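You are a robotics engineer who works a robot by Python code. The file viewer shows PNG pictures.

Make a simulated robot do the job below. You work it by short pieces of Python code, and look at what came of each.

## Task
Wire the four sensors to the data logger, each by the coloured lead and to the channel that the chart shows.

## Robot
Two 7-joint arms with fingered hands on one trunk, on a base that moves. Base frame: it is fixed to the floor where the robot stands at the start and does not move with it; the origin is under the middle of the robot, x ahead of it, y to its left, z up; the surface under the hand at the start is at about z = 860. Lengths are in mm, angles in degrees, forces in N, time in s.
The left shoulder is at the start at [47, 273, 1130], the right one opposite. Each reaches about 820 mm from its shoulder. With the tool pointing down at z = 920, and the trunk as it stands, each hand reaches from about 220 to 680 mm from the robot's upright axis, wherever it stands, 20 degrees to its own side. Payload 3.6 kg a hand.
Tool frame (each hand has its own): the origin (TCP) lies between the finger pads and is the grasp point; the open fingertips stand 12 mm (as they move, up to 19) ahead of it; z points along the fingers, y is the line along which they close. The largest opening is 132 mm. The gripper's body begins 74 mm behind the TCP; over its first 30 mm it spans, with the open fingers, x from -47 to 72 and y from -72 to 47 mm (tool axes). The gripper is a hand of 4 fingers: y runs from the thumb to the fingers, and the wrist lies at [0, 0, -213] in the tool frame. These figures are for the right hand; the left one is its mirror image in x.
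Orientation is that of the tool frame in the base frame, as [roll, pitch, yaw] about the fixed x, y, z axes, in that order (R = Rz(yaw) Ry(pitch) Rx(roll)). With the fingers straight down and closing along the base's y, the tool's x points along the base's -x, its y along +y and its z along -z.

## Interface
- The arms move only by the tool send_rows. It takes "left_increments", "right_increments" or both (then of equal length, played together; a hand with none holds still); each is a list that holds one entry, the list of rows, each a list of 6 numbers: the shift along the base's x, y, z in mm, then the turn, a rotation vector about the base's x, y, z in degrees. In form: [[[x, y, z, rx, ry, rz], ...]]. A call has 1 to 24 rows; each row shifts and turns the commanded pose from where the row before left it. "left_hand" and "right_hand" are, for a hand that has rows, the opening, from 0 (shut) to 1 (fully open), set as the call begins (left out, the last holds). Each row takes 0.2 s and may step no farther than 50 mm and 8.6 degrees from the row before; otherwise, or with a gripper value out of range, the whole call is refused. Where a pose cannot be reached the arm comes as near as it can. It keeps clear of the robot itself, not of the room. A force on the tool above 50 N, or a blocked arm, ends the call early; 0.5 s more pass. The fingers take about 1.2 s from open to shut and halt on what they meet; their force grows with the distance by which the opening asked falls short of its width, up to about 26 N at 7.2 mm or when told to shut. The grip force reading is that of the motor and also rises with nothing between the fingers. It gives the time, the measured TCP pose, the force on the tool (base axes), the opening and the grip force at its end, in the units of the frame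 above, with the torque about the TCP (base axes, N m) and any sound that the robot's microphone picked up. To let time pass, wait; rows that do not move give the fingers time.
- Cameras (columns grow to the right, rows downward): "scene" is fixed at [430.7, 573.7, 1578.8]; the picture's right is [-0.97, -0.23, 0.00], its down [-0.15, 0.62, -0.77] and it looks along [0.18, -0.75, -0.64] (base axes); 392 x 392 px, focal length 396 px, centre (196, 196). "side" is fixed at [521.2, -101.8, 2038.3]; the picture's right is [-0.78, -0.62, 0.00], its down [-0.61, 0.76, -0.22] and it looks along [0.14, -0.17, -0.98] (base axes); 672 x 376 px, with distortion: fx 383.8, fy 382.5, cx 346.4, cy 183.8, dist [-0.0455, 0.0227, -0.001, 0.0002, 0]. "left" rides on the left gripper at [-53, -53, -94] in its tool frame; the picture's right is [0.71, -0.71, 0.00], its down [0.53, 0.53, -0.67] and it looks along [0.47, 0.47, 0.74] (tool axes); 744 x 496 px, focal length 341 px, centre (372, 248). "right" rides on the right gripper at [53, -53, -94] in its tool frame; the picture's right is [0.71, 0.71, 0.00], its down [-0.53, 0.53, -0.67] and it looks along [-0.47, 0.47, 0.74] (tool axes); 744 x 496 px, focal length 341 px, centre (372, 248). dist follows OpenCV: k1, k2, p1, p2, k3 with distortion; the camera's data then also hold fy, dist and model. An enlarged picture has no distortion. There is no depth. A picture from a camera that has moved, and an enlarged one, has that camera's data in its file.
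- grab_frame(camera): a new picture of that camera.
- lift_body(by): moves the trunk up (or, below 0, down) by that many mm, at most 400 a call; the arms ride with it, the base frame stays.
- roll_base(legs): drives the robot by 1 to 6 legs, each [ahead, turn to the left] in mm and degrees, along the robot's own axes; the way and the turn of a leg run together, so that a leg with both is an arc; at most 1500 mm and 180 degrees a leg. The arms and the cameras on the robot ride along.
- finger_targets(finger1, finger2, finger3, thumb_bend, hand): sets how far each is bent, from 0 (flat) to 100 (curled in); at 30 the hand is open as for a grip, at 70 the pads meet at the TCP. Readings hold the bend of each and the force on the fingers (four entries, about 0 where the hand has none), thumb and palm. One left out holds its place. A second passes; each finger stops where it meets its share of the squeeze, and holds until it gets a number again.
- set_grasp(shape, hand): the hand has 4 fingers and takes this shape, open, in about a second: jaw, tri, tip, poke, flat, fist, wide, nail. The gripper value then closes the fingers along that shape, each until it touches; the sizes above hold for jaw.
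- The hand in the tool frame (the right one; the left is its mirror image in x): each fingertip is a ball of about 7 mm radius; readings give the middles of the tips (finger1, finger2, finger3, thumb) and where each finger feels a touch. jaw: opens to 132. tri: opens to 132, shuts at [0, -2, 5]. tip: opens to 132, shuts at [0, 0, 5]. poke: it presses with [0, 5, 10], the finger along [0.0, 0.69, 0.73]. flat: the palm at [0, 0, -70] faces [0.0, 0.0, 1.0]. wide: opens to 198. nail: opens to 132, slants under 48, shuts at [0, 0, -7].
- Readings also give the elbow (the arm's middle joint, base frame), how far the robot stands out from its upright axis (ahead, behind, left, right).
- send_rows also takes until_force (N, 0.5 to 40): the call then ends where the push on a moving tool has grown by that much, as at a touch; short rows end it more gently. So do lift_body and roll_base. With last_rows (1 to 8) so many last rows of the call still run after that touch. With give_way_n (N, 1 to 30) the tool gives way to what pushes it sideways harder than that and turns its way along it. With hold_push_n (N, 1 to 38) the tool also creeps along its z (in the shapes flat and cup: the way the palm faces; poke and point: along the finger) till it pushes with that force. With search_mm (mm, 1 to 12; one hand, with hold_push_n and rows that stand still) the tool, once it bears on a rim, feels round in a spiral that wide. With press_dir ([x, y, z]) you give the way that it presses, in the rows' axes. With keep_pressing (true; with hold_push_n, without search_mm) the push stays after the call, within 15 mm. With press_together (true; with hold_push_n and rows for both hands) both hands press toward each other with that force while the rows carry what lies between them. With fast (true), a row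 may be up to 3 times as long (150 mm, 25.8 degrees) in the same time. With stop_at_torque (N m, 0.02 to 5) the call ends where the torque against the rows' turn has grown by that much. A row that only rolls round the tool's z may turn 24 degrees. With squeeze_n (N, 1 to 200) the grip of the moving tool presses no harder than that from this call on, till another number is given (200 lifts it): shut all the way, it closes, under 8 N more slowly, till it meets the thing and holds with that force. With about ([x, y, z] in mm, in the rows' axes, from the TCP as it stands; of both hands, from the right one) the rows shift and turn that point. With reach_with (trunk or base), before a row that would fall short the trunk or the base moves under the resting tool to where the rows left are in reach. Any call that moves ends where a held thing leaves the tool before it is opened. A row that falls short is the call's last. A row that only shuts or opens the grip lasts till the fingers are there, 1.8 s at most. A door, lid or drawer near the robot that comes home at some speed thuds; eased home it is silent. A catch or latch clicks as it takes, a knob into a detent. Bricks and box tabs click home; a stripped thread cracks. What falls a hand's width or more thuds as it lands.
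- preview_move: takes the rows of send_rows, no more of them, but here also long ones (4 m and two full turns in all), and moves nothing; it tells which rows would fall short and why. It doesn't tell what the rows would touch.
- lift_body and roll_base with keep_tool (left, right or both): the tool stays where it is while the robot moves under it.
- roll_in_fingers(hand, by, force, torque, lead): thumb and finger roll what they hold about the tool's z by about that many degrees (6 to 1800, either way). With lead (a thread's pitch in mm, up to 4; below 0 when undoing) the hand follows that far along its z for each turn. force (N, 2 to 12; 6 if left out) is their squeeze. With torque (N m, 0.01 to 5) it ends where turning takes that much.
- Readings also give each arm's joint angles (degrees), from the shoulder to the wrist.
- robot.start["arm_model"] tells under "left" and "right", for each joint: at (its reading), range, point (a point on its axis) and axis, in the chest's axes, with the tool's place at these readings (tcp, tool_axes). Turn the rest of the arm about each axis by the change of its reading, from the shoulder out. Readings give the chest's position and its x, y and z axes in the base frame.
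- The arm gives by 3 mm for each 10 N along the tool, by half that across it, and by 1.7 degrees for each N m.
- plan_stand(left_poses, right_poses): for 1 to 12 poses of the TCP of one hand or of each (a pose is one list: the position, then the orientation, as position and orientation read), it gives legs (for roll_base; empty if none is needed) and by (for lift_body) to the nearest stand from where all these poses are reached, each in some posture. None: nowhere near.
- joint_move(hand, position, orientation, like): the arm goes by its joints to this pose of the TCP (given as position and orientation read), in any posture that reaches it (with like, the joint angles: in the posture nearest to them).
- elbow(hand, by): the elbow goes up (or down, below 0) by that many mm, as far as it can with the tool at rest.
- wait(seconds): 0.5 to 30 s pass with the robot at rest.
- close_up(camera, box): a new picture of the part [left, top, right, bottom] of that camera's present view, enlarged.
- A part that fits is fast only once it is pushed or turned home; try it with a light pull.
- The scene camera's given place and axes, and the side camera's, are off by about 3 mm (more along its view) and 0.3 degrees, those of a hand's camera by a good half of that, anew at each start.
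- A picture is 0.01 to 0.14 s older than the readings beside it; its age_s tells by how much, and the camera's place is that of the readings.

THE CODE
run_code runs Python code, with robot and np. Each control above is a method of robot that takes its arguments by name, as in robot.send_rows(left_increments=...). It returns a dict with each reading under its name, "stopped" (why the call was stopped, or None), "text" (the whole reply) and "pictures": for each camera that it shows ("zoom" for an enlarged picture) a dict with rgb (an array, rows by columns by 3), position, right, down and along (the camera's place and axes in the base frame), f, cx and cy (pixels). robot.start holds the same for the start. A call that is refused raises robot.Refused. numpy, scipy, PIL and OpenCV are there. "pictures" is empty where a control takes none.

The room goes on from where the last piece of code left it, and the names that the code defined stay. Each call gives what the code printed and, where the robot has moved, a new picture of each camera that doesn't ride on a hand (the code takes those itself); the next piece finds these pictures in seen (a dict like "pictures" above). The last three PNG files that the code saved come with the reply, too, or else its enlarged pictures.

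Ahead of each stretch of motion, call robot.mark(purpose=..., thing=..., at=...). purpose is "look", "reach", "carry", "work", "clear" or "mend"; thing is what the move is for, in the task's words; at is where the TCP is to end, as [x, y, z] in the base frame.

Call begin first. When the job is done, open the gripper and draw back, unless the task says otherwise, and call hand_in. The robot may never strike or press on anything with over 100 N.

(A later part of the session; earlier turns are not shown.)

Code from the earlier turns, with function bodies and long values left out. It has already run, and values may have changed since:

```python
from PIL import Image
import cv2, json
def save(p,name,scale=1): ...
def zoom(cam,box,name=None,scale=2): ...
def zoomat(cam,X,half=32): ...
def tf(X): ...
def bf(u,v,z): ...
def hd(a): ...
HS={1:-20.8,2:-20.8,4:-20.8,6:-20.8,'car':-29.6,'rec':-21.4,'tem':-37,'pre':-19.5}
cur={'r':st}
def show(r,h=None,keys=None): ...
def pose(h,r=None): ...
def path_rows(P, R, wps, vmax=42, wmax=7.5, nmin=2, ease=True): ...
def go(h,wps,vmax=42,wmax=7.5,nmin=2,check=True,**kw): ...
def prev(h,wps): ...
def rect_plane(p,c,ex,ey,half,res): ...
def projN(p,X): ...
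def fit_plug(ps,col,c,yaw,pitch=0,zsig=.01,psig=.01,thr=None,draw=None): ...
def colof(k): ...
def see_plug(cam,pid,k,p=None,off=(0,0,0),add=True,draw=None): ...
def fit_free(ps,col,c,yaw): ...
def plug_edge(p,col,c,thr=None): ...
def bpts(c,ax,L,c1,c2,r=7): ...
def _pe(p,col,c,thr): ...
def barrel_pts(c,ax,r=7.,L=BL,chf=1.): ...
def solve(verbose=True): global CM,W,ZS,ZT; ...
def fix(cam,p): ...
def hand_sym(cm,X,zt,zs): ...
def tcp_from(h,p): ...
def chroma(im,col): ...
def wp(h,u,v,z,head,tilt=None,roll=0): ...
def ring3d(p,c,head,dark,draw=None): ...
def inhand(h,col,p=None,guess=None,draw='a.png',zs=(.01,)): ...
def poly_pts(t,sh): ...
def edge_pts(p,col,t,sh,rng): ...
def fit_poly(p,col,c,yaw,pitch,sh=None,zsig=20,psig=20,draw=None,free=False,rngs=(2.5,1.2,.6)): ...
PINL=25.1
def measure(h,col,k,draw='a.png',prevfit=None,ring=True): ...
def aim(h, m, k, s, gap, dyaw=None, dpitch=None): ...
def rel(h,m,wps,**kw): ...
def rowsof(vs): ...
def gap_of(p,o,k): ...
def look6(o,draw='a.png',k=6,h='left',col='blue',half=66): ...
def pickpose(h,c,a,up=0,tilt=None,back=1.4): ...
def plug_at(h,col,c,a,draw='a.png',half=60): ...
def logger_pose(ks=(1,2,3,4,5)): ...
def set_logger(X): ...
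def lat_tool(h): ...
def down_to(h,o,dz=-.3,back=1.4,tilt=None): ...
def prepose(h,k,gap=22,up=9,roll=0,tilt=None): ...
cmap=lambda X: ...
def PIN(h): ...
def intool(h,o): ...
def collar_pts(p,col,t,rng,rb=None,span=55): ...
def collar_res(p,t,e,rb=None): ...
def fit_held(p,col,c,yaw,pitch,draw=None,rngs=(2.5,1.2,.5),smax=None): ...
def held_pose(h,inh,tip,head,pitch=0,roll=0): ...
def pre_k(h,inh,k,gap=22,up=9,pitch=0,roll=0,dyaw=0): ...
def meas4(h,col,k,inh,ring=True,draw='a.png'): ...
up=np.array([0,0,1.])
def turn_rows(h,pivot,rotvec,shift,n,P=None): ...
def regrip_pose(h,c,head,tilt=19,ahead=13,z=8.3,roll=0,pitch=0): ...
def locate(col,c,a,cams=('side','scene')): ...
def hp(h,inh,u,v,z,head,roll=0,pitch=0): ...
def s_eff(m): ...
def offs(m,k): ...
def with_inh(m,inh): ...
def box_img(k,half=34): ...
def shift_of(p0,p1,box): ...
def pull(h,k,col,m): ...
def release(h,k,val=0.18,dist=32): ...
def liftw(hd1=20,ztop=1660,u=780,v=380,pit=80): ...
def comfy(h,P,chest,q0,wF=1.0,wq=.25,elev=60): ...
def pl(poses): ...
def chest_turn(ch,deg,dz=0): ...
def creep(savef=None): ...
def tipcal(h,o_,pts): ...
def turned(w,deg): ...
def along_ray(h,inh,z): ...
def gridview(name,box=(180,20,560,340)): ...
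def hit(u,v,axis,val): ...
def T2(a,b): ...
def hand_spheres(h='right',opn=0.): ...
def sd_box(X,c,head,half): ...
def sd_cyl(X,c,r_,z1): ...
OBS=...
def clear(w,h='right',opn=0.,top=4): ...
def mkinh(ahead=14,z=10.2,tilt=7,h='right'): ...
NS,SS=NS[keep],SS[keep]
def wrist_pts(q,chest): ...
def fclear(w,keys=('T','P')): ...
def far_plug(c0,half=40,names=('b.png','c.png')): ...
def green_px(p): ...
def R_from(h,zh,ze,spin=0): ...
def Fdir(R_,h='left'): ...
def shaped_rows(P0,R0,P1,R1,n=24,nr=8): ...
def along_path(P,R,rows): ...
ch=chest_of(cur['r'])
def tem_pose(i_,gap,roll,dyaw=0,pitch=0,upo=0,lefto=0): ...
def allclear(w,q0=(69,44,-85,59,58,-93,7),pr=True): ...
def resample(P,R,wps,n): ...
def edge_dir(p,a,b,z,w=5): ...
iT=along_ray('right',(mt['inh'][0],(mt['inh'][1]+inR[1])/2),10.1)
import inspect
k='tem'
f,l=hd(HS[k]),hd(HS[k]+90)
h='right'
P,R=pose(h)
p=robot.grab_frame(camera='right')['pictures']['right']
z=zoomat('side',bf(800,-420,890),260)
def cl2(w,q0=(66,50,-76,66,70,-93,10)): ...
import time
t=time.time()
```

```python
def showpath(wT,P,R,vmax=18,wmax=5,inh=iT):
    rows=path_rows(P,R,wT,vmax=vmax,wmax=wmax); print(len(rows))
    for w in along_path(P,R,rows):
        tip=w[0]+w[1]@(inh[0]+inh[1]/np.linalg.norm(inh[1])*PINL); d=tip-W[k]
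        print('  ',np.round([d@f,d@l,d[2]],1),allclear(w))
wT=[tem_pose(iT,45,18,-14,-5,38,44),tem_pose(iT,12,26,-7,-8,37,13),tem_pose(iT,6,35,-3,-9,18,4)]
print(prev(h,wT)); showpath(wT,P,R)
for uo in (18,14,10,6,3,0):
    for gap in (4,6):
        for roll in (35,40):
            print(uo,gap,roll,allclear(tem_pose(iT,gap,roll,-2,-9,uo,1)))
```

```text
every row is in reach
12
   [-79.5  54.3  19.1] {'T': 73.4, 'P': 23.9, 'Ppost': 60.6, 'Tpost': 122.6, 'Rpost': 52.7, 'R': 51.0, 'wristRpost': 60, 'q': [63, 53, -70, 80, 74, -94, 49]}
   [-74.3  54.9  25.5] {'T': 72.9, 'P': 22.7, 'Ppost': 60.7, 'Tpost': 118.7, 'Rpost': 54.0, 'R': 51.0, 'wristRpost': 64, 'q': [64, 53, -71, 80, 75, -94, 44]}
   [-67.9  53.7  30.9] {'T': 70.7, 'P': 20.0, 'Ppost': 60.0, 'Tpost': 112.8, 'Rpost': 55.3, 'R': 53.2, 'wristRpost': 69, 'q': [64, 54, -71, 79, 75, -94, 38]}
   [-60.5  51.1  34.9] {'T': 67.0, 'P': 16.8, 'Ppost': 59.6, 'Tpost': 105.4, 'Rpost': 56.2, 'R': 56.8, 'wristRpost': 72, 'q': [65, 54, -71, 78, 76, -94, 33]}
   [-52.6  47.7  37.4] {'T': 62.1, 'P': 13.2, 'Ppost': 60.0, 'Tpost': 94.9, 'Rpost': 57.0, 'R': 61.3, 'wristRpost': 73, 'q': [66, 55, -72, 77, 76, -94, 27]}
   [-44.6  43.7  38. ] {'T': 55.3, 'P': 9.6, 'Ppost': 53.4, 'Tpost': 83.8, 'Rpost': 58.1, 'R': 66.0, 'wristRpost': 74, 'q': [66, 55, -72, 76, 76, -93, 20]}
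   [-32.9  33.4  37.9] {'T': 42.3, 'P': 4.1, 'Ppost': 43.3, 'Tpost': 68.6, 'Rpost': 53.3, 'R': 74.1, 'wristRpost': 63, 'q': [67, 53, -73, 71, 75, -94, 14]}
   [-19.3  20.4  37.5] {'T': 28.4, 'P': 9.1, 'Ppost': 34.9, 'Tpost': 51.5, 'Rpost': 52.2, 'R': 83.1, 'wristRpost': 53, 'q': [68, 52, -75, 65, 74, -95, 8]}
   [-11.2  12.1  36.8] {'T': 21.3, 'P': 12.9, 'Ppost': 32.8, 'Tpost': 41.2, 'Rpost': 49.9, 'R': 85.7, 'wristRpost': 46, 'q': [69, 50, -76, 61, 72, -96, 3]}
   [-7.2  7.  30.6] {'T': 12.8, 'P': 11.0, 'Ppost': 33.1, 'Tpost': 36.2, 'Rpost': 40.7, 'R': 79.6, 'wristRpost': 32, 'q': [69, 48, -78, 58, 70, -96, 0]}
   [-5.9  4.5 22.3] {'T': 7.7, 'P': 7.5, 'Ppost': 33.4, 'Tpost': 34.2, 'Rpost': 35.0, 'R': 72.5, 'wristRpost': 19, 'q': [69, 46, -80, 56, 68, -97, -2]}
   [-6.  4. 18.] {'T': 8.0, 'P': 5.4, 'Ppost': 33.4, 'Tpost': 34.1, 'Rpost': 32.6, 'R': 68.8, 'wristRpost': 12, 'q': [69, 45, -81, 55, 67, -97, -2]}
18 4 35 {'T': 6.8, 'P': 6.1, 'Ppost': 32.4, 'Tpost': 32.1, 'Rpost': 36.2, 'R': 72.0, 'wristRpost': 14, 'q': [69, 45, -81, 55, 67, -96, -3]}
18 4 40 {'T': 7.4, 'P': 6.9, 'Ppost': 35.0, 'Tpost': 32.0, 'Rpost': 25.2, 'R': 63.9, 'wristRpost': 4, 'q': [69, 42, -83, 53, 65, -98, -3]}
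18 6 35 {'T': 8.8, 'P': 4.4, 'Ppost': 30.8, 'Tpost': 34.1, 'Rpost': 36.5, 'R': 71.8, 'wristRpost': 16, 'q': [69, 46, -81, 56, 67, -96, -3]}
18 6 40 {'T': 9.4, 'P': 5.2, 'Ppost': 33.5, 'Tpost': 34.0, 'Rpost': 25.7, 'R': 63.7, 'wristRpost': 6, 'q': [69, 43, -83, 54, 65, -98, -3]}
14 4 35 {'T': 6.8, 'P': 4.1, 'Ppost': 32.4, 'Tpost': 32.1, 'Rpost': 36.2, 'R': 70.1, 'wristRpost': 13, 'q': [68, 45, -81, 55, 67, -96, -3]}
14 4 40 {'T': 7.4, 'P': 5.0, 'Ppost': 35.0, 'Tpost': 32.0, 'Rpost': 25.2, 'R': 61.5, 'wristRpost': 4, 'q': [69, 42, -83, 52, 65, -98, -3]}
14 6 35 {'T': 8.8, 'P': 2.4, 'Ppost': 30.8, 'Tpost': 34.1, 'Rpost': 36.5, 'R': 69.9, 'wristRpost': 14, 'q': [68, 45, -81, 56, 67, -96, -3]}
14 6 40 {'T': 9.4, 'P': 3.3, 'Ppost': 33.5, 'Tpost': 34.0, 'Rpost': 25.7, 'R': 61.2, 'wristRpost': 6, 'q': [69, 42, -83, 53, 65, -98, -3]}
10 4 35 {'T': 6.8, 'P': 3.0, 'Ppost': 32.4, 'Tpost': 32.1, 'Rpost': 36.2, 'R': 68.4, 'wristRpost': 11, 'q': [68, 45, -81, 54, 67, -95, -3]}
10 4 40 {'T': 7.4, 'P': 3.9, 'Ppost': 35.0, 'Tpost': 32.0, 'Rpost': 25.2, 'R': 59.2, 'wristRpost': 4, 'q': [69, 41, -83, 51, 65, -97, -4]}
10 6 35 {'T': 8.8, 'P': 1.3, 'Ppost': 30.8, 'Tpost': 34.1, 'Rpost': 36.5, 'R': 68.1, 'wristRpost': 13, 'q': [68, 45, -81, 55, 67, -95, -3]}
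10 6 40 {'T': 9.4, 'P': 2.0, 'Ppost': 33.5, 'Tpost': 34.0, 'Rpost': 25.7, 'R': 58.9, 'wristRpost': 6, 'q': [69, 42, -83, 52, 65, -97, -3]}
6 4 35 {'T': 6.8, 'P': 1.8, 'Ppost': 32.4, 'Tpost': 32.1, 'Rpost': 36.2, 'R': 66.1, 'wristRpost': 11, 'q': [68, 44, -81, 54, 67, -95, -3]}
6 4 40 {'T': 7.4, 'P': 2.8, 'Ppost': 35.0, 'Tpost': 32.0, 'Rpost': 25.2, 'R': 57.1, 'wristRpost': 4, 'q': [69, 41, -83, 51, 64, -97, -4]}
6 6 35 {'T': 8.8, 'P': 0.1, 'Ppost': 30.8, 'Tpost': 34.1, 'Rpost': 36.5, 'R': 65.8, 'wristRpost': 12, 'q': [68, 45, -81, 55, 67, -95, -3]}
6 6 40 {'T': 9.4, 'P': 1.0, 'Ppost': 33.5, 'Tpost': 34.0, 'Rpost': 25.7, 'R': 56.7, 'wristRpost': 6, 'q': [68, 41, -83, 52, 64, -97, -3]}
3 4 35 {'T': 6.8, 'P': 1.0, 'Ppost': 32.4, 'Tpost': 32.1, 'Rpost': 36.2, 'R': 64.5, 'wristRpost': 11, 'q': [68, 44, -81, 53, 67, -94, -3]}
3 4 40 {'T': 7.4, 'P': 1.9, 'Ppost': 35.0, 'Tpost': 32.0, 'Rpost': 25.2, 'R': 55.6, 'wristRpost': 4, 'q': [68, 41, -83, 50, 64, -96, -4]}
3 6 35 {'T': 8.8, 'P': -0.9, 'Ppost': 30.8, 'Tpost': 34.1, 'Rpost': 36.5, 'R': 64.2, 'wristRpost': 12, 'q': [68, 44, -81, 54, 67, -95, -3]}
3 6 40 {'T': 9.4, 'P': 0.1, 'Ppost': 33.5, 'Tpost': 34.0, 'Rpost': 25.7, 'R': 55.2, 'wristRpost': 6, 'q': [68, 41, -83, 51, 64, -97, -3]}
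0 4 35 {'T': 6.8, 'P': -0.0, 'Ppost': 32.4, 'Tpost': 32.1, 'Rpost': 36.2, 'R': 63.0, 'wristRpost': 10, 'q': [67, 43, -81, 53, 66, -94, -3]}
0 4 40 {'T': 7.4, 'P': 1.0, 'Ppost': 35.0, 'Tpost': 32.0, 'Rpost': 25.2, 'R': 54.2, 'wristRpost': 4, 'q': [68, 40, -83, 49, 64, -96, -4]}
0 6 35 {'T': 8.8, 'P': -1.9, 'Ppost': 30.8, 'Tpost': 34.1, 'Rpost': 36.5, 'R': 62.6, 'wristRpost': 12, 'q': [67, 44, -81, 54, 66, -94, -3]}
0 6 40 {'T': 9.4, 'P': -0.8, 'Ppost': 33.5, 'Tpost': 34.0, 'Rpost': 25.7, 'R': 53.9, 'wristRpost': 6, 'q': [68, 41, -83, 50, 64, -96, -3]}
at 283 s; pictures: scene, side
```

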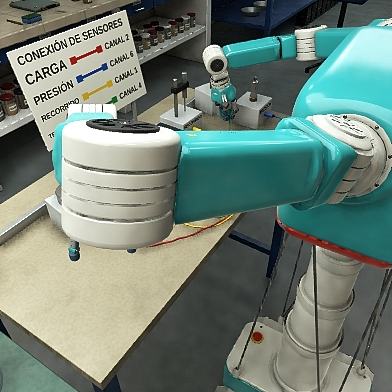

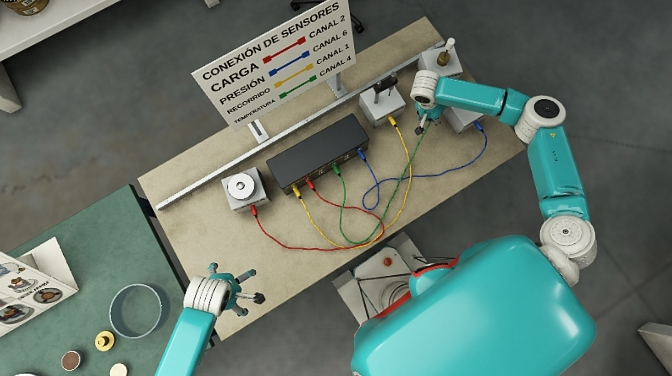

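```python
wT=[tem_pose(iT,45,18,-14,-5,43,46),tem_pose(iT,12,25,-7,-8,41,13),tem_pose(iT,6,34,-2,-9,15,2.5)]
showpath(wT,P,R,vmax=18,wmax=5)
robot.mark(purpose='carry',thing='green lead to the TEMPERATURA sensor',at=[float(x) for x in wT[-1][0]])
r=go(h,wT,vmax=18,wmax=5,until_force=6); show(r,h)
p=robot.grab_frame(camera='right')['pictures']['right']; save(p,'b.png')
m=meas4(h,'green',k,iT); print(m['inh']); offs(m,k); offs(with_inh(m,iT),k)
```

```text
12
   [-79.3  54.7  20.2] {'T': 73.6, 'P': 24.5, 'Ppost': 61.0, 'Tpost': 122.7, 'Rpost': 52.7, 'R': 50.7, 'wristRpost': 60, 'q': [63, 53, -70, 80, 74, -94, 49]}
   [-73.8  55.9  28.2] {'T': 73.7, 'P': 24.2, 'Ppost': 61.7, 'Tpost': 118.8, 'Rpost': 54.4, 'R': 50.9, 'wristRpost': 65, 'q': [64, 53, -71, 80, 75, -94, 44]}
   [-67.1  55.   35. ] {'T': 72.2, 'P': 23.0, 'Ppost': 61.5, 'Tpost': 112.9, 'Rpost': 55.6, 'R': 53.6, 'wristRpost': 71, 'q': [65, 54, -71, 79, 76, -94, 38]}
   [-59.6  52.6  39.9] {'T': 69.1, 'P': 20.5, 'Ppost': 61.3, 'Tpost': 105.0, 'Rpost': 56.0, 'R': 57.8, 'wristRpost': 74, 'q': [66, 54, -71, 78, 76, -94, 32]}
   [-51.6  49.2  42.7] {'T': 63.5, 'P': 17.0, 'Ppost': 61.8, 'Tpost': 94.2, 'Rpost': 57.1, 'R': 62.5, 'wristRpost': 76, 'q': [66, 55, -72, 77, 76, -94, 26]}
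   [-43.7  44.9  42.9] {'T': 56.4, 'P': 13.7, 'Ppost': 54.5, 'Tpost': 83.1, 'Rpost': 57.6, 'R': 67.0, 'wristRpost': 76, 'q': [67, 55, -72, 75, 76, -94, 20]}
   [-31.8  33.7  42.3] {'T': 43.0, 'P': 7.8, 'Ppost': 43.3, 'Tpost': 67.4, 'Rpost': 55.9, 'R': 75.6, 'wristRpost': 66, 'q': [67, 53, -73, 71, 75, -95, 14]}
   [-18.6  20.   41.6] {'T': 30.0, 'P': 11.9, 'Ppost': 34.3, 'Tpost': 50.6, 'Rpost': 56.4, 'R': 85.1, 'wristRpost': 58, 'q': [68, 52, -74, 66, 74, -95, 7]}
   [-10.8  11.6  40.6] {'T': 23.3, 'P': 15.0, 'Ppost': 32.0, 'Tpost': 40.8, 'Rpost': 54.6, 'R': 90.1, 'wristRpost': 52, 'q': [69, 51, -76, 62, 73, -96, 3]}
   [-6.9  6.1 31.8] {'T': 14.1, 'P': 11.0, 'Ppost': 31.8, 'Tpost': 35.9, 'Rpost': 44.8, 'R': 82.7, 'wristRpost': 36, 'q': [69, 49, -78, 59, 70, -96, 0]}
   [-5.8  3.2 20.6] {'T': 8.1, 'P': 6.1, 'Ppost': 31.5, 'Tpost': 34.2, 'Rpost': 39.2, 'R': 74.5, 'wristRpost': 23, 'q': [69, 47, -80, 57, 68, -96, -2]}
   [-6.   2.5 15. ] {'T': 8.7, 'P': 3.1, 'Ppost': 31.2, 'Tpost': 34.1, 'Rpost': 37.3, 'R': 70.5, 'wristRpost': 16, 'q': [68, 46, -80, 56, 67, -95, -3]}
t 289.2 stopped None
  > right_touch: [[6.7, -2.8, 4.6], [-2.9, 11.0, 6.0], [-11.9, 3.0, 6.6], [1.9, -6.6, 5.2]]
  > right joints allow a turn about the tool's z of: [220.0, -170.0]
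   position [618.1, -732.0, 930.4]
   orientation [-152.8, 20.5, 107.2]
   contact_force [0.4, 0.6, 1.7]
   torque [-0.01, 0.03, -0.01]
   opening 12.0
   grasp_force 11.9
   shape jaw
   bend [69.0, 66.0, 66.0, 67.0]
   finger forces [8.9, 12.1, 12.1, 0.0, 9.8, 0.0]
   fingertips [[8.9, -0.2, 4.5], [-0.5, 14.0, 4.9], [-15.1, 0.7, 5.6], [1.3, -8.8, 4.5]]
   joint angles [64.8, 45.2, -72.2, 56.8, 61.1, -99.1, -4.1]
   elbow [414.0, -643.6, 1187.0]
plug {'c': array([ 628.55, -744.22,  921.96]), 'yaw': -38.78, 'pitch': -9.67, 'res': 0.015, 'n': (60, 23)} tip [ 647.84 -759.72  917.74]
in tool: ahead 15.3 left 1.2 z 10.3 | yaw -0.3 tilt 8.1
socket by size [ 643.52 -759.55  912.53] ahead -3.56 left -2.45 up -5.22
socket on plane [ 648.07 -768.89  903.93] ahead 5.68 left -7.21 up -13.81
ring r (np.float64(9.543838546463505), 0.34515831735527147)
(array([-9.94, 11.7 , 10.27]), array([-0.7 ,  0.7 ,  0.14]))
to go: ahead -4.11 left -2.18 up -4.71
to go: ahead -4.12 left -2.16 up -5.11
at 289 s; pictures: scene, side, b.png, a.png, c.png
```

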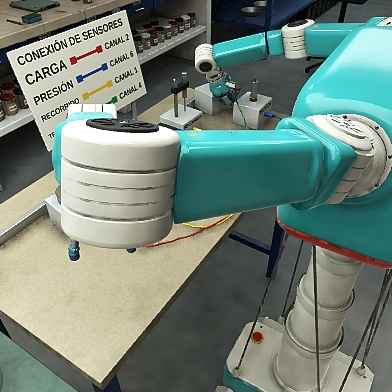

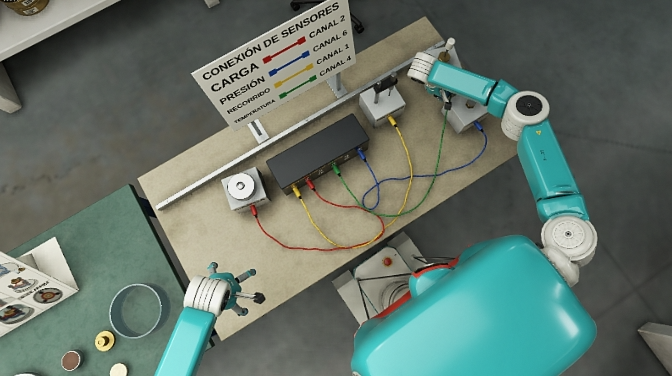

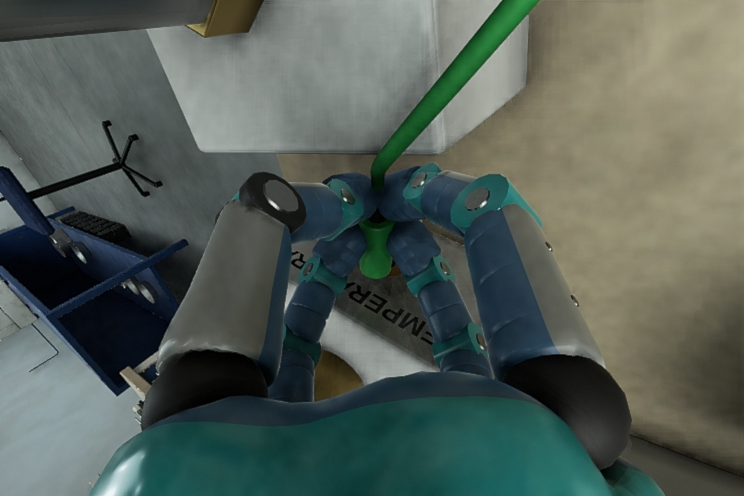

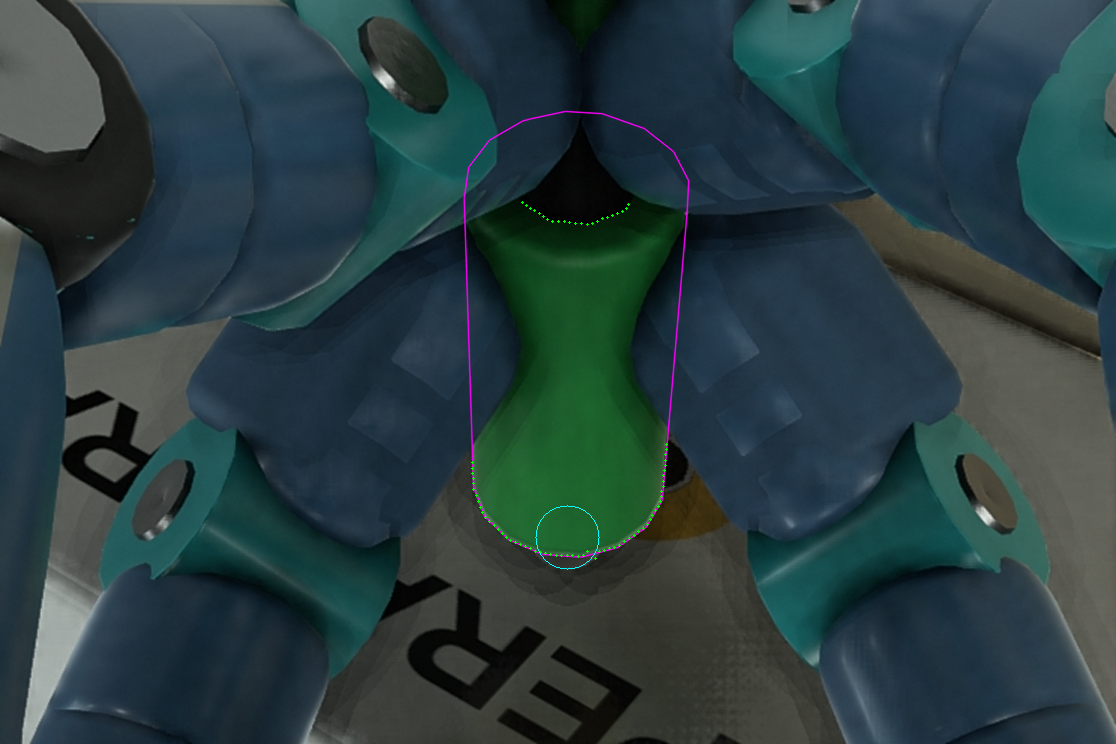

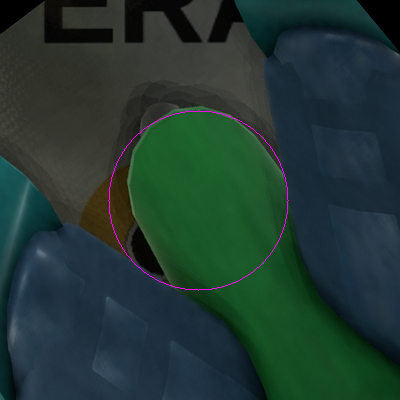

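```python
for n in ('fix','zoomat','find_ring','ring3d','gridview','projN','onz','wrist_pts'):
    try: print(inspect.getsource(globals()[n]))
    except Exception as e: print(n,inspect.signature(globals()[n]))
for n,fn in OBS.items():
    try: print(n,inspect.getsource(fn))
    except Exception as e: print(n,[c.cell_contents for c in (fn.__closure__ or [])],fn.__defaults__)
for n,v in list(globals().items()):
    if isinstance(v,dict) and 'rgb' in v and 'position' in v:
        if np.linalg.norm(np.array(v['position'])-W['tem'])<330: print(n,np.round(v['position']),v['f'])
    elif isinstance(v,dict):
        for a,b in v.items():
            if isinstance(b,dict) and 'rgb' in b and 'position' in b and np.linalg.norm(np.array(b['position'])-W['tem'])<330: print(n,a,np.round(b['position']),b['f'])
```

```text
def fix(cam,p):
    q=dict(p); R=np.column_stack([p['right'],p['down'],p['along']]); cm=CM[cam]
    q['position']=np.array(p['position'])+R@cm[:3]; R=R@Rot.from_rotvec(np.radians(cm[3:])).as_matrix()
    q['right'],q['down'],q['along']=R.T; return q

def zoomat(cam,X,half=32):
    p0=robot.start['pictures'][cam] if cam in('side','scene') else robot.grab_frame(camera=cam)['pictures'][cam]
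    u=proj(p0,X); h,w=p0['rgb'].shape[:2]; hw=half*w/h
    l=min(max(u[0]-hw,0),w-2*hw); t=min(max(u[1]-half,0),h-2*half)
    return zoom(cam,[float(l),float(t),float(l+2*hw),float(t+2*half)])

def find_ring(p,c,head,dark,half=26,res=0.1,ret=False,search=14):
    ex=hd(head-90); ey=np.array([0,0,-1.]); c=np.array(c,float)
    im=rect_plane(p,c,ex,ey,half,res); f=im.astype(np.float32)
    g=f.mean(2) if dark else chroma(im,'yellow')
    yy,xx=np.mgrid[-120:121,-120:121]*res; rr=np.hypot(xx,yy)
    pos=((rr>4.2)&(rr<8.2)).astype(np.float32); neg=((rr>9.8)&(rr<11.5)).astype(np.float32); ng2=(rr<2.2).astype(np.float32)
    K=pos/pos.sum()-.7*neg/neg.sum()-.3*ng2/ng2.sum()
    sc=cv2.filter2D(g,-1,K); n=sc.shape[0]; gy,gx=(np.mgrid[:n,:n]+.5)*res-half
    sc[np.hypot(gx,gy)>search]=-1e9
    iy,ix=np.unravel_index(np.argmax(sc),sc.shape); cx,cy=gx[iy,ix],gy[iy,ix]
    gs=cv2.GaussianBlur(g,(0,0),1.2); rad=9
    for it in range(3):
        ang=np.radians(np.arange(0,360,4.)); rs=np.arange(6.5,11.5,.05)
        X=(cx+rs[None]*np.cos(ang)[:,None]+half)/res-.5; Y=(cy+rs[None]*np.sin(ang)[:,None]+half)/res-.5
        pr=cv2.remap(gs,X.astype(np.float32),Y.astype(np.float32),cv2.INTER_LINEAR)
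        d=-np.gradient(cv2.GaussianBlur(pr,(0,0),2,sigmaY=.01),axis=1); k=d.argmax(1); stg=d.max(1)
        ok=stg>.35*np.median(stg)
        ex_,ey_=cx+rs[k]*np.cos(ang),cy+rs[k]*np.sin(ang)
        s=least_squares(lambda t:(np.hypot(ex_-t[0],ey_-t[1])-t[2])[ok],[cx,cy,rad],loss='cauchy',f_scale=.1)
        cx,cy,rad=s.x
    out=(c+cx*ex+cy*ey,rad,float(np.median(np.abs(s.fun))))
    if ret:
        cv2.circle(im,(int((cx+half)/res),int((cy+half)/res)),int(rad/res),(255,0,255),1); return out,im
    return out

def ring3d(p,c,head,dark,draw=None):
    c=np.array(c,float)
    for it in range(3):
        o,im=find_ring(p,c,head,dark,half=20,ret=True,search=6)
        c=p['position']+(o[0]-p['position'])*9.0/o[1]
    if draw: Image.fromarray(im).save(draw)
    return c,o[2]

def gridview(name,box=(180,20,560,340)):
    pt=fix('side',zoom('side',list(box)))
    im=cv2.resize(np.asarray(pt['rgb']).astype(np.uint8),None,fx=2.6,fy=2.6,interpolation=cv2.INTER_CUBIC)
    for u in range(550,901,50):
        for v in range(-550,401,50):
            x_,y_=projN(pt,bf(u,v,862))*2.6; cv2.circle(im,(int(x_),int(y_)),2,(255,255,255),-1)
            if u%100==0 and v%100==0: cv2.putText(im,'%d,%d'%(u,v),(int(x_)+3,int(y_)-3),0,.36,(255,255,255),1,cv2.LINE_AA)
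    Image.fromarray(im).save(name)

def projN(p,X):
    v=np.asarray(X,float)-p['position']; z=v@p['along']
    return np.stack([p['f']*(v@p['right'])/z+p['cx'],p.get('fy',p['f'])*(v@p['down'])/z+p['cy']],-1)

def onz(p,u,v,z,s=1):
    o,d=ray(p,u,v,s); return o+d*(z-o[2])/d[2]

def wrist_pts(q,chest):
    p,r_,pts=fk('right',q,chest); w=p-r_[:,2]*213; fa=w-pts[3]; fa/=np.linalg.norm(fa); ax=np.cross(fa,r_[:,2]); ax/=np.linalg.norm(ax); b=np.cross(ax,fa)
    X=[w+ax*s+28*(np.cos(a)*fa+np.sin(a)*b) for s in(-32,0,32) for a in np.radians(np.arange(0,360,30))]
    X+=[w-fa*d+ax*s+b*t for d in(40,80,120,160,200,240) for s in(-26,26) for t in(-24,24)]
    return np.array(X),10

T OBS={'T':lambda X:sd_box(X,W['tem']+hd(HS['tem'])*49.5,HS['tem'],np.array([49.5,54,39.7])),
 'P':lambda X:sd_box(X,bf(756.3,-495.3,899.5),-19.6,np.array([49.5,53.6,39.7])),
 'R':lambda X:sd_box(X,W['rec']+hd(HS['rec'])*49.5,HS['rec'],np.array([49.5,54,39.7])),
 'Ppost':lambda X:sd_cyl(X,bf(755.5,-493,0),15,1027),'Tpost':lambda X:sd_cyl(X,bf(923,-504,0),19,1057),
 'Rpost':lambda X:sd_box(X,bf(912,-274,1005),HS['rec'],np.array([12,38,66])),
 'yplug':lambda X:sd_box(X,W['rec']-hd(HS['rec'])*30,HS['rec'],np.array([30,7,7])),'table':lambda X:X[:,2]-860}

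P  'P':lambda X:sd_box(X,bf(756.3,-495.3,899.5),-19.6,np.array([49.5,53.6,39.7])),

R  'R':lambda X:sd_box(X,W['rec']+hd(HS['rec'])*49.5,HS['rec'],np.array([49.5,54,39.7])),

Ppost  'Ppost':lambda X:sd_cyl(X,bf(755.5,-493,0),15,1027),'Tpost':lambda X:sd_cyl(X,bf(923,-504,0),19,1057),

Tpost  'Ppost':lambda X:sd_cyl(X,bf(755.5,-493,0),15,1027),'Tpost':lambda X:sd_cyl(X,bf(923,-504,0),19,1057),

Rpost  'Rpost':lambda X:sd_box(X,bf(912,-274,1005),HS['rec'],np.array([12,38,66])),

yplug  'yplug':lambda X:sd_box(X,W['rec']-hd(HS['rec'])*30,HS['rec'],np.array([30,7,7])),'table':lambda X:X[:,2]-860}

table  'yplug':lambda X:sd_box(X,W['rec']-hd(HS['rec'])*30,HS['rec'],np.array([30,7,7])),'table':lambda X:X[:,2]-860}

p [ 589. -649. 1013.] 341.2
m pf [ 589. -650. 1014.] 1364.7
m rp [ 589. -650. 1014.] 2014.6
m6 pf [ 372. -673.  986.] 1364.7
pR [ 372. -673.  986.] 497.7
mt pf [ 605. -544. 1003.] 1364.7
at 289 s; pictures: none, as the robot has not moved
```

```python
pf=fix(h,zoom(h,[150,60,600,360]))
im=np.ascontiguousarray(np.asarray(pf['rgb']).astype(np.uint8)); print(im.shape)
def drawbox(im,p,c,head,half,col):
    ex,ey=hd(head),hd(head+90)
    for a in range(3):
        o=[i for i in range(3) if i!=a]
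        for s1 in(-1,1):
            for s2 in(-1,1):
                t=np.zeros((40,3)); t[:,a]=np.linspace(-1,1,40); t[:,o[0]]=s1; t[:,o[1]]=s2; t=t*half
                X=c+t[:,:1]*ex+t[:,1:2]*ey+t[:,2:]*up; ok=(X-p['position'])@p['along']>10
                for u in projN(p,X[ok]): cv2.circle(im,(int(u[0]),int(u[1])),1,col,-1)
drawbox(im,pf,W['tem']+hd(HS['tem'])*49.5,HS['tem'],np.array([49.5,54,39.7]),(255,0,255))
drawbox(im,pf,bf(756.3,-495.3,899.5),-19.6,np.array([49.5,53.6,39.7]),(255,128,0))
a=np.radians(np.arange(0,360,6)); cir=np.cos(a)[:,None]*l+np.sin(a)[:,None]*up
for u in projN(pf,W[k]+9*cir): cv2.circle(im,(int(u[0]),int(u[1])),1,(0,255,255),-1)
Image.fromarray(im).save('a.png')
q=m['rp']; im2=rect_plane(q,W[k],-l,-up,16,0.04); im2=np.clip(im2.astype(float)*2,0,255).astype(np.uint8); Image.fromarray(im2).save('b.png')
```

```text
(496, 744, 3)
at 289 s; pictures: a.png, b.png
```

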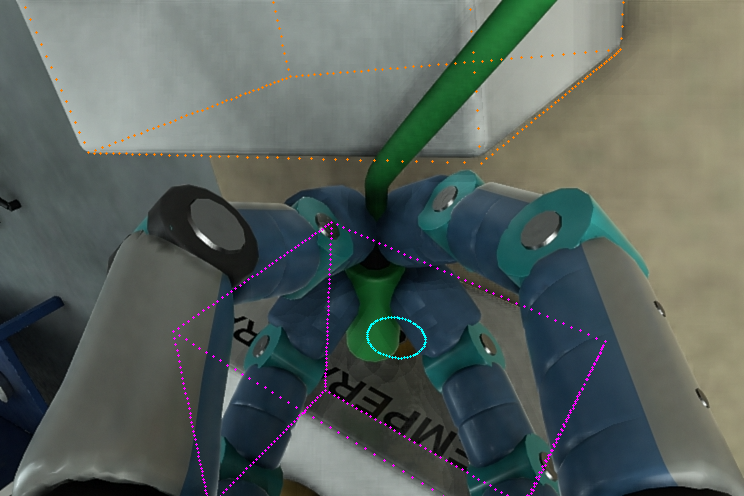

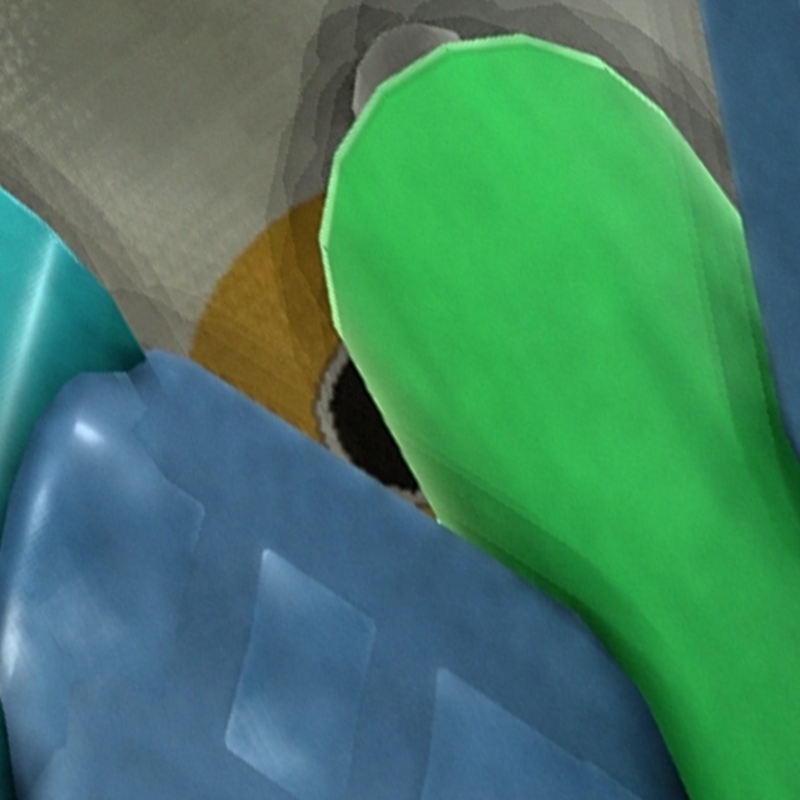

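```python
qn=np.array(cur['r']['right_joint angles']); print([a for a in cur['r'] if 'chest' in a]); print(ch)
Xw,r_=wrist_pts(qn,ch); print('wrist-post now',OBS['Rpost'](Xw).min()-r_)
print(wT[-1][0],pose(h)[0],m['P'])
print(allclear((m['P'],m['R']),qn))
for a in ((3,40,-2,-9),(3,40,0,-9),(3,38,0,-9),(3,38,0,-11),(0,40,0,-7),(0,40,-1,-7),(-2,41,0,-4.5),(-4,42,0,-2),(-4,40,0,-2),(-6,42,0,-1),(-9.5,42,0,0),(-9.5,42,0,-1.5),(-9.5,42,0,1.5),(-9.5,45,0,0),(-9.5,38,0,0)):
    print(a,allclear(tem_pose(iT,*a),qn))
z=fix('side',zoom('side',[360,30,500,140])); im=np.ascontiguousarray(np.asarray(z['rgb']).astype(np.uint8))
for u in projN(z,Xw[:36]): cv2.circle(im,(int(u[0]),int(u[1])),1,(255,0,255),-1)
drawbox(im,z,bf(912,-274,1005),HS['rec'],np.array([12,38,66]),(255,128,0)); Image.fromarray(im).save('a.png')
z=fix('scene',zoom('scene',[160,35,270,145])); im=np.ascontiguousarray(np.asarray(z['rgb']).astype(np.uint8)); im=cv2.resize(im,None,fx=2,fy=2)
for u in projN(z,Xw[:36])*2: cv2.circle(im,(int(u[0]),int(u[1])),1,(255,0,255),-1)
Image.fromarray(im).save('b.png')
```

```text
['chest position', 'chest axes']
(array([ 248.2, -144.2, 1248.8]), array([[ 0.96,  0.29,  0.01],
       [-0.29,  0.96, -0.  ],
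       [-0.01,  0.  ,  1.  ]]))
wrist-post now 16.859390205444566
[ 618.48 -732.04  928.32] [ 618.1 -732.   930.4] [ 618.92 -732.08  932.  ]
{'T': 8.2, 'P': 5.4, 'Ppost': 31.9, 'Tpost': 33.6, 'Rpost': 36.1, 'R': 71.7, 'wristRpost': 16, 'q': [65, 45, -72, 56, 61, -99, -4]}
(3, 40, -2, -9) {'T': 6.4, 'P': 1.7, 'Ppost': 35.1, 'Tpost': 30.9, 'Rpost': 25.9, 'R': 55.3, 'wristRpost': 2, 'q': [65, 40, -76, 49, 58, -99, -6]}
(3, 40, 0, -9) {'T': 7.5, 'P': 1.2, 'Ppost': 33.7, 'Tpost': 31.1, 'Rpost': 28.4, 'R': 56.1, 'wristRpost': 8, 'q': [65, 41, -76, 52, 57, -98, -6]}
(3, 38, 0, -9) {'T': 7.5, 'P': 0.8, 'Ppost': 32.8, 'Tpost': 31.0, 'Rpost': 32.4, 'R': 59.5, 'wristRpost': 9, 'q': [65, 42, -75, 53, 58, -98, -6]}
(3, 38, 0, -11) {'T': 6.2, 'P': 2.8, 'Ppost': 34.4, 'Tpost': 29.2, 'Rpost': 31.4, 'R': 60.7, 'wristRpost': 3, 'q': [65, 41, -75, 50, 59, -98, -9]}
(0, 40, 0, -7) {'T': 5.7, 'P': 1.9, 'Ppost': 34.6, 'Tpost': 29.9, 'Rpost': 29.0, 'R': 55.5, 'wristRpost': 10, 'q': [65, 41, -76, 53, 56, -97, -4]}
(0, 40, -1, -7) {'T': 4.8, 'P': 2.2, 'Ppost': 35.3, 'Tpost': 29.9, 'Rpost': 27.5, 'R': 55.0, 'wristRpost': 9, 'q': [65, 41, -76, 52, 56, -98, -4]}
(-2, 41, 0, -4.5) {'T': 4.4, 'P': 1.3, 'Ppost': 34.8, 'Tpost': 30.3, 'Rpost': 27.6, 'R': 52.9, 'wristRpost': 8, 'q': [64, 42, -77, 55, 54, -97, -1]}
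(-4, 42, 0, -2) {'T': 3.0, 'P': 0.2, 'Ppost': 35.2, 'Tpost': 30.6, 'Rpost': 26.4, 'R': 50.5, 'wristRpost': 10, 'q': [64, 42, -78, 56, 53, -97, 1]}
(-4, 40, 0, -2) {'T': 3.0, 'P': -0.1, 'Ppost': 34.2, 'Tpost': 30.5, 'Rpost': 30.5, 'R': 53.5, 'wristRpost': 13, 'q': [64, 43, -76, 57, 53, -96, 1]}
(-6, 42, 0, -1) {'T': 1.2, 'P': 0.1, 'Ppost': 36.1, 'Tpost': 29.5, 'Rpost': 26.4, 'R': 50.4, 'wristRpost': 11, 'q': [64, 42, -78, 56, 52, -96, 2]}
(-9.5, 42, 0, 0) {'T': -2.0, 'P': 1.4, 'Ppost': 38.3, 'Tpost': 26.9, 'Rpost': 26.0, 'R': 50.2, 'wristRpost': 10, 'q': [64, 41, -78, 56, 51, -95, 3]}
(-9.5, 42, 0, -1.5) {'T': -2.4, 'P': 3.4, 'Ppost': 39.3, 'Tpost': 25.6, 'Rpost': 25.3, 'R': 51.2, 'wristRpost': 6, 'q': [64, 41, -78, 54, 52, -96, 1]}
(-9.5, 42, 0, 1.5) {'T': -1.7, 'P': -0.5, 'Ppost': 37.3, 'Tpost': 28.2, 'Rpost': 27.0, 'R': 49.0, 'wristRpost': 14, 'q': [63, 42, -78, 57, 50, -95, 4]}
(-9.5, 45, 0, 0) {'T': -2.0, 'P': 2.0, 'Ppost': 39.7, 'Tpost': 27.1, 'Rpost': 20.0, 'R': 44.3, 'wristRpost': 5, 'q': [64, 39, -79, 53, 50, -96, 2]}
(-9.5, 38, 0, 0) {'T': -2.0, 'P': 0.6, 'Ppost': 36.5, 'Tpost': 26.8, 'Rpost': 34.7, 'R': 56.5, 'wristRpost': 19, 'q': [63, 44, -76, 59, 53, -94, 3]}
at 289 s; pictures: a.png, b.png
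```

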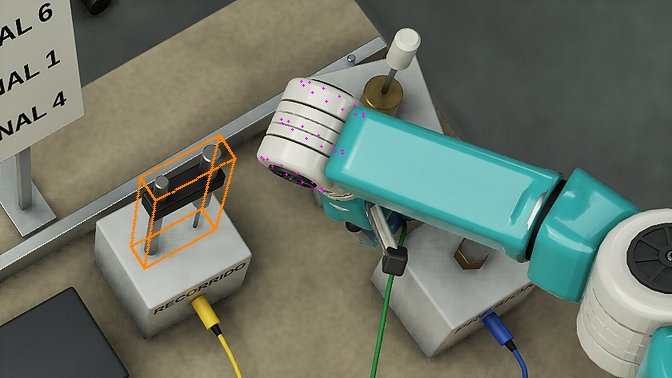

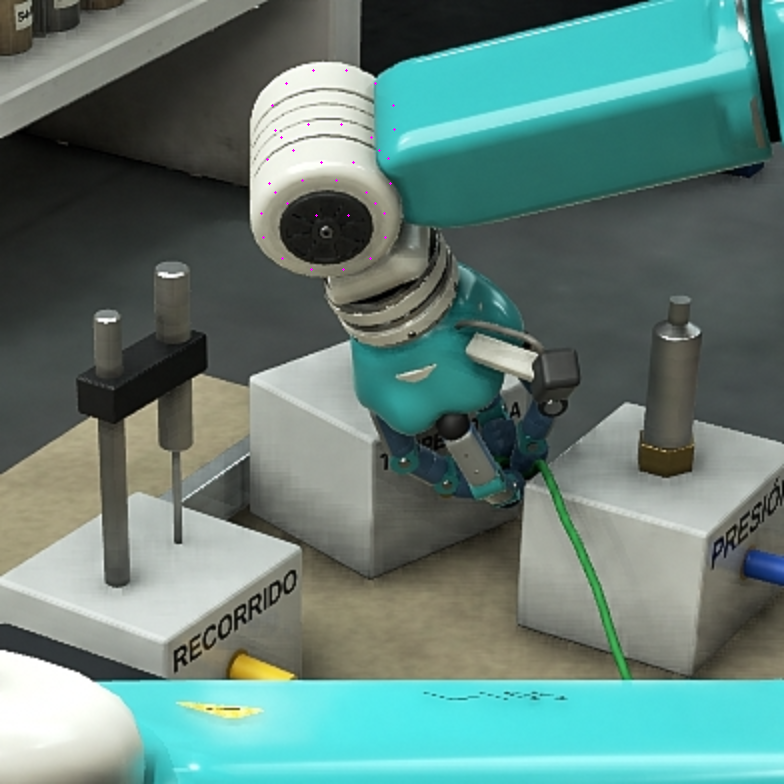

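```python
w1=tem_pose(iT,4,37,-.5,-8.5,8,.8); w2=tem_pose(iT,3.2,39,0,-8.5,0.3,0)
showpath([w1,w2],m['P'],m['R'],vmax=6,wmax=2.5)
robot.mark(purpose='carry',thing='green lead to the TEMPERATURA sensor',at=[float(x) for x in w2[0]])
r=rel(h,m,[w1,w2],vmax=6,wmax=2.5,until_force=5); show(r,h)
m=meas4(h,'green',k,iT); offs(m,k); offs(with_inh(m,iT),k); print(m['P'],w2[0]); print(allclear((m['P'],m['R']),qn))
```

```text
5
   [-5.2  2.  16. ] {'T': 8.2, 'P': 4.2, 'Ppost': 31.9, 'Tpost': 33.3, 'Rpost': 35.5, 'R': 70.1, 'wristRpost': 14, 'q': [69, 45, -81, 56, 67, -96, -3]}
   [-4.4  1.1 11.1] {'T': 8.3, 'P': 2.7, 'Ppost': 31.8, 'Tpost': 32.8, 'Rpost': 34.5, 'R': 66.7, 'wristRpost': 12, 'q': [68, 45, -82, 56, 66, -95, -3]}
   [-3.8  0.5  6. ] {'T': 8.4, 'P': 1.6, 'Ppost': 32.1, 'Tpost': 32.3, 'Rpost': 33.0, 'R': 62.3, 'wristRpost': 12, 'q': [68, 44, -83, 55, 65, -95, -3]}
   [-3.4  0.1  2.1] {'T': 8.3, 'P': 0.8, 'Ppost': 32.5, 'Tpost': 31.9, 'Rpost': 31.5, 'R': 59.1, 'wristRpost': 12, 'q': [68, 43, -83, 54, 64, -95, -3]}
   [-3.2 -0.   0.3] {'T': 8.1, 'P': 0.4, 'Ppost': 32.7, 'Tpost': 31.7, 'Rpost': 30.8, 'R': 57.7, 'wristRpost': 12, 'q': [68, 42, -84, 53, 64, -95, -4]}
t 290.6 stopped None
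  > right_touch: [[5.8, -2.8, 5.1], [-2.8, 11.5, 6.2], [-12.1, 3.0, 7.3], [2.0, -5.6, 5.8]]
  > right joints allow a turn about the tool's z of: [210.0, -170.0]
   position [618.2, -736.4, 908.3]
   orientation [-149.1, 23.7, 111.3]
   contact_force [0.3, 0.2, 0.2]
   torque [0.02, 0.03, -0.02]
   opening 12.0
   grasp_force 12.1
   shape jaw
   bend [69.0, 66.0, 66.0, 67.0]
   finger forces [8.8, 12.2, 12.2, 0.0, 9.6, 0.0]
   fingertips [[8.9, -0.2, 4.5], [-0.5, 14.0, 4.9], [-15.1, 0.7, 5.6], [1.3, -8.8, 4.5]]
   joint angles [64.0, 42.0, -75.2, 53.7, 57.1, -97.6, -4.8]
   elbow [421.2, -631.5, 1176.0]
plug {'c': array([ 629.43, -748.39,  900.64]), 'yaw': -36.57, 'pitch': -8.83, 'res': 0.016, 'n': (60, 18)} tip [ 649.35 -763.17  896.79]
in tool: ahead 15.3 left 1.2 z 10.3 | yaw -0.3 tilt 8.0
socket by size [ 649.88 -763.81  899.64] ahead 0.80 left -0.20 up 2.85
socket on plane [ 650.72 -765.35  898.44] ahead 2.41 left -0.93 up 1.66
ring r (np.float64(9.122993161682553), 0.025937428809641894)
to go: ahead 0.20 left 0.08 up 3.30
to go: ahead 0.22 left 0.10 up 2.92
[ 619.54 -736.04  910.21] [ 618.53 -736.15  912.97]
{'T': 6.2, 'P': 0.3, 'Ppost': 33.6, 'Tpost': 31.1, 'Rpost': 30.3, 'R': 56.2, 'wristRpost': 10, 'q': [64, 41, -76, 52, 57, -97, -5]}
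at 291 s; pictures: scene, side, a.png, c.png
```

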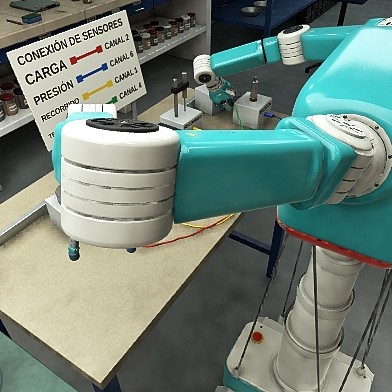

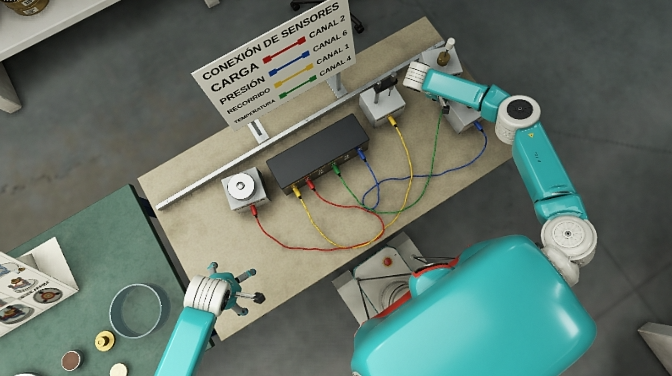

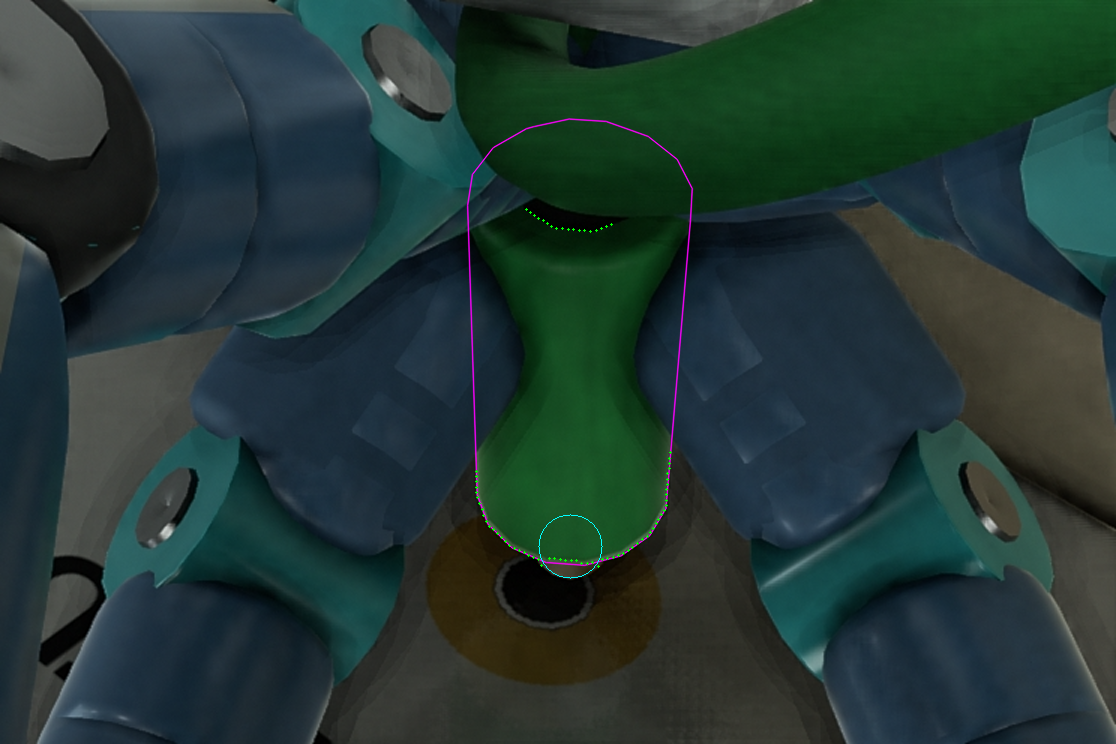

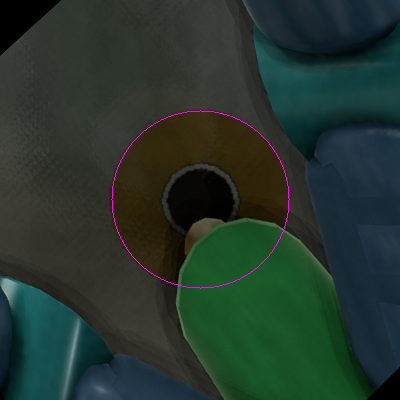

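```python
mm=with_inh(m,iT); s=s_eff(m)
tg=aim(h,mm,k,s+up*.2,1.0,0,0); print(tg[0]-m['P'])
r=rel(h,m,[tg],vmax=2,until_force=5); show(r,h,['position','contact_force','torque'])
p=robot.grab_frame(camera='right')['pictures']['right']; save(p,'b.png')
m=meas4(h,'green',k,iT); offs(m,k); offs(with_inh(m,iT),k); print(m['P'],tg[0]); print(allclear((m['P'],m['R']),qn))
```

```text
[-0.56  0.55  3.12]
t 291.6 stopped None
  > right_touch: [[6.6, -1.8, 6.3], [-2.8, 10.7, 6.4], [-12.3, 3.2, 6.8], [2.2, -6.4, 5.8]]
  > right joints allow a turn about the tool's z of: [210.0, -170.0]
   position [618.3, -737.9, 912.5]
   contact_force [0.2, -0.8, -0.2]
   torque [0.01, 0.01, 0.02]
plug {'c': array([ 629.91, -748.19,  904.67]), 'yaw': -36.47, 'pitch': -8.52, 'res': 0.016, 'n': (60, 23)} tip [ 649.88 -762.94  900.96]
in tool: ahead 15.4 left 1.2 z 10.3 | yaw -0.3 tilt 7.7
socket by size [ 650.23 -763.33  900.31] ahead 0.52 left -0.10 up -0.64
socket on plane [ 651.07 -764.88  899.07] ahead 2.12 left -0.84 up -1.88
ring r (np.float64(9.120251954430026), 0.022229957367390973)
to go: ahead -0.07 left 0.17 up -0.18
to go: ahead 0.01 left 0.26 up -0.47
[ 619.98 -735.8   914.22] [ 618.98 -735.49  913.34]
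{'T': 7.3, 'P': 1.8, 'Ppost': 34.0, 'Tpost': 30.9, 'Rpost': 29.7, 'R': 57.5, 'wristRpost': 10, 'q': [65, 42, -76, 53, 57, -98, -5]}
at 292 s; pictures: scene, side, b.png, a.png, c.png
```

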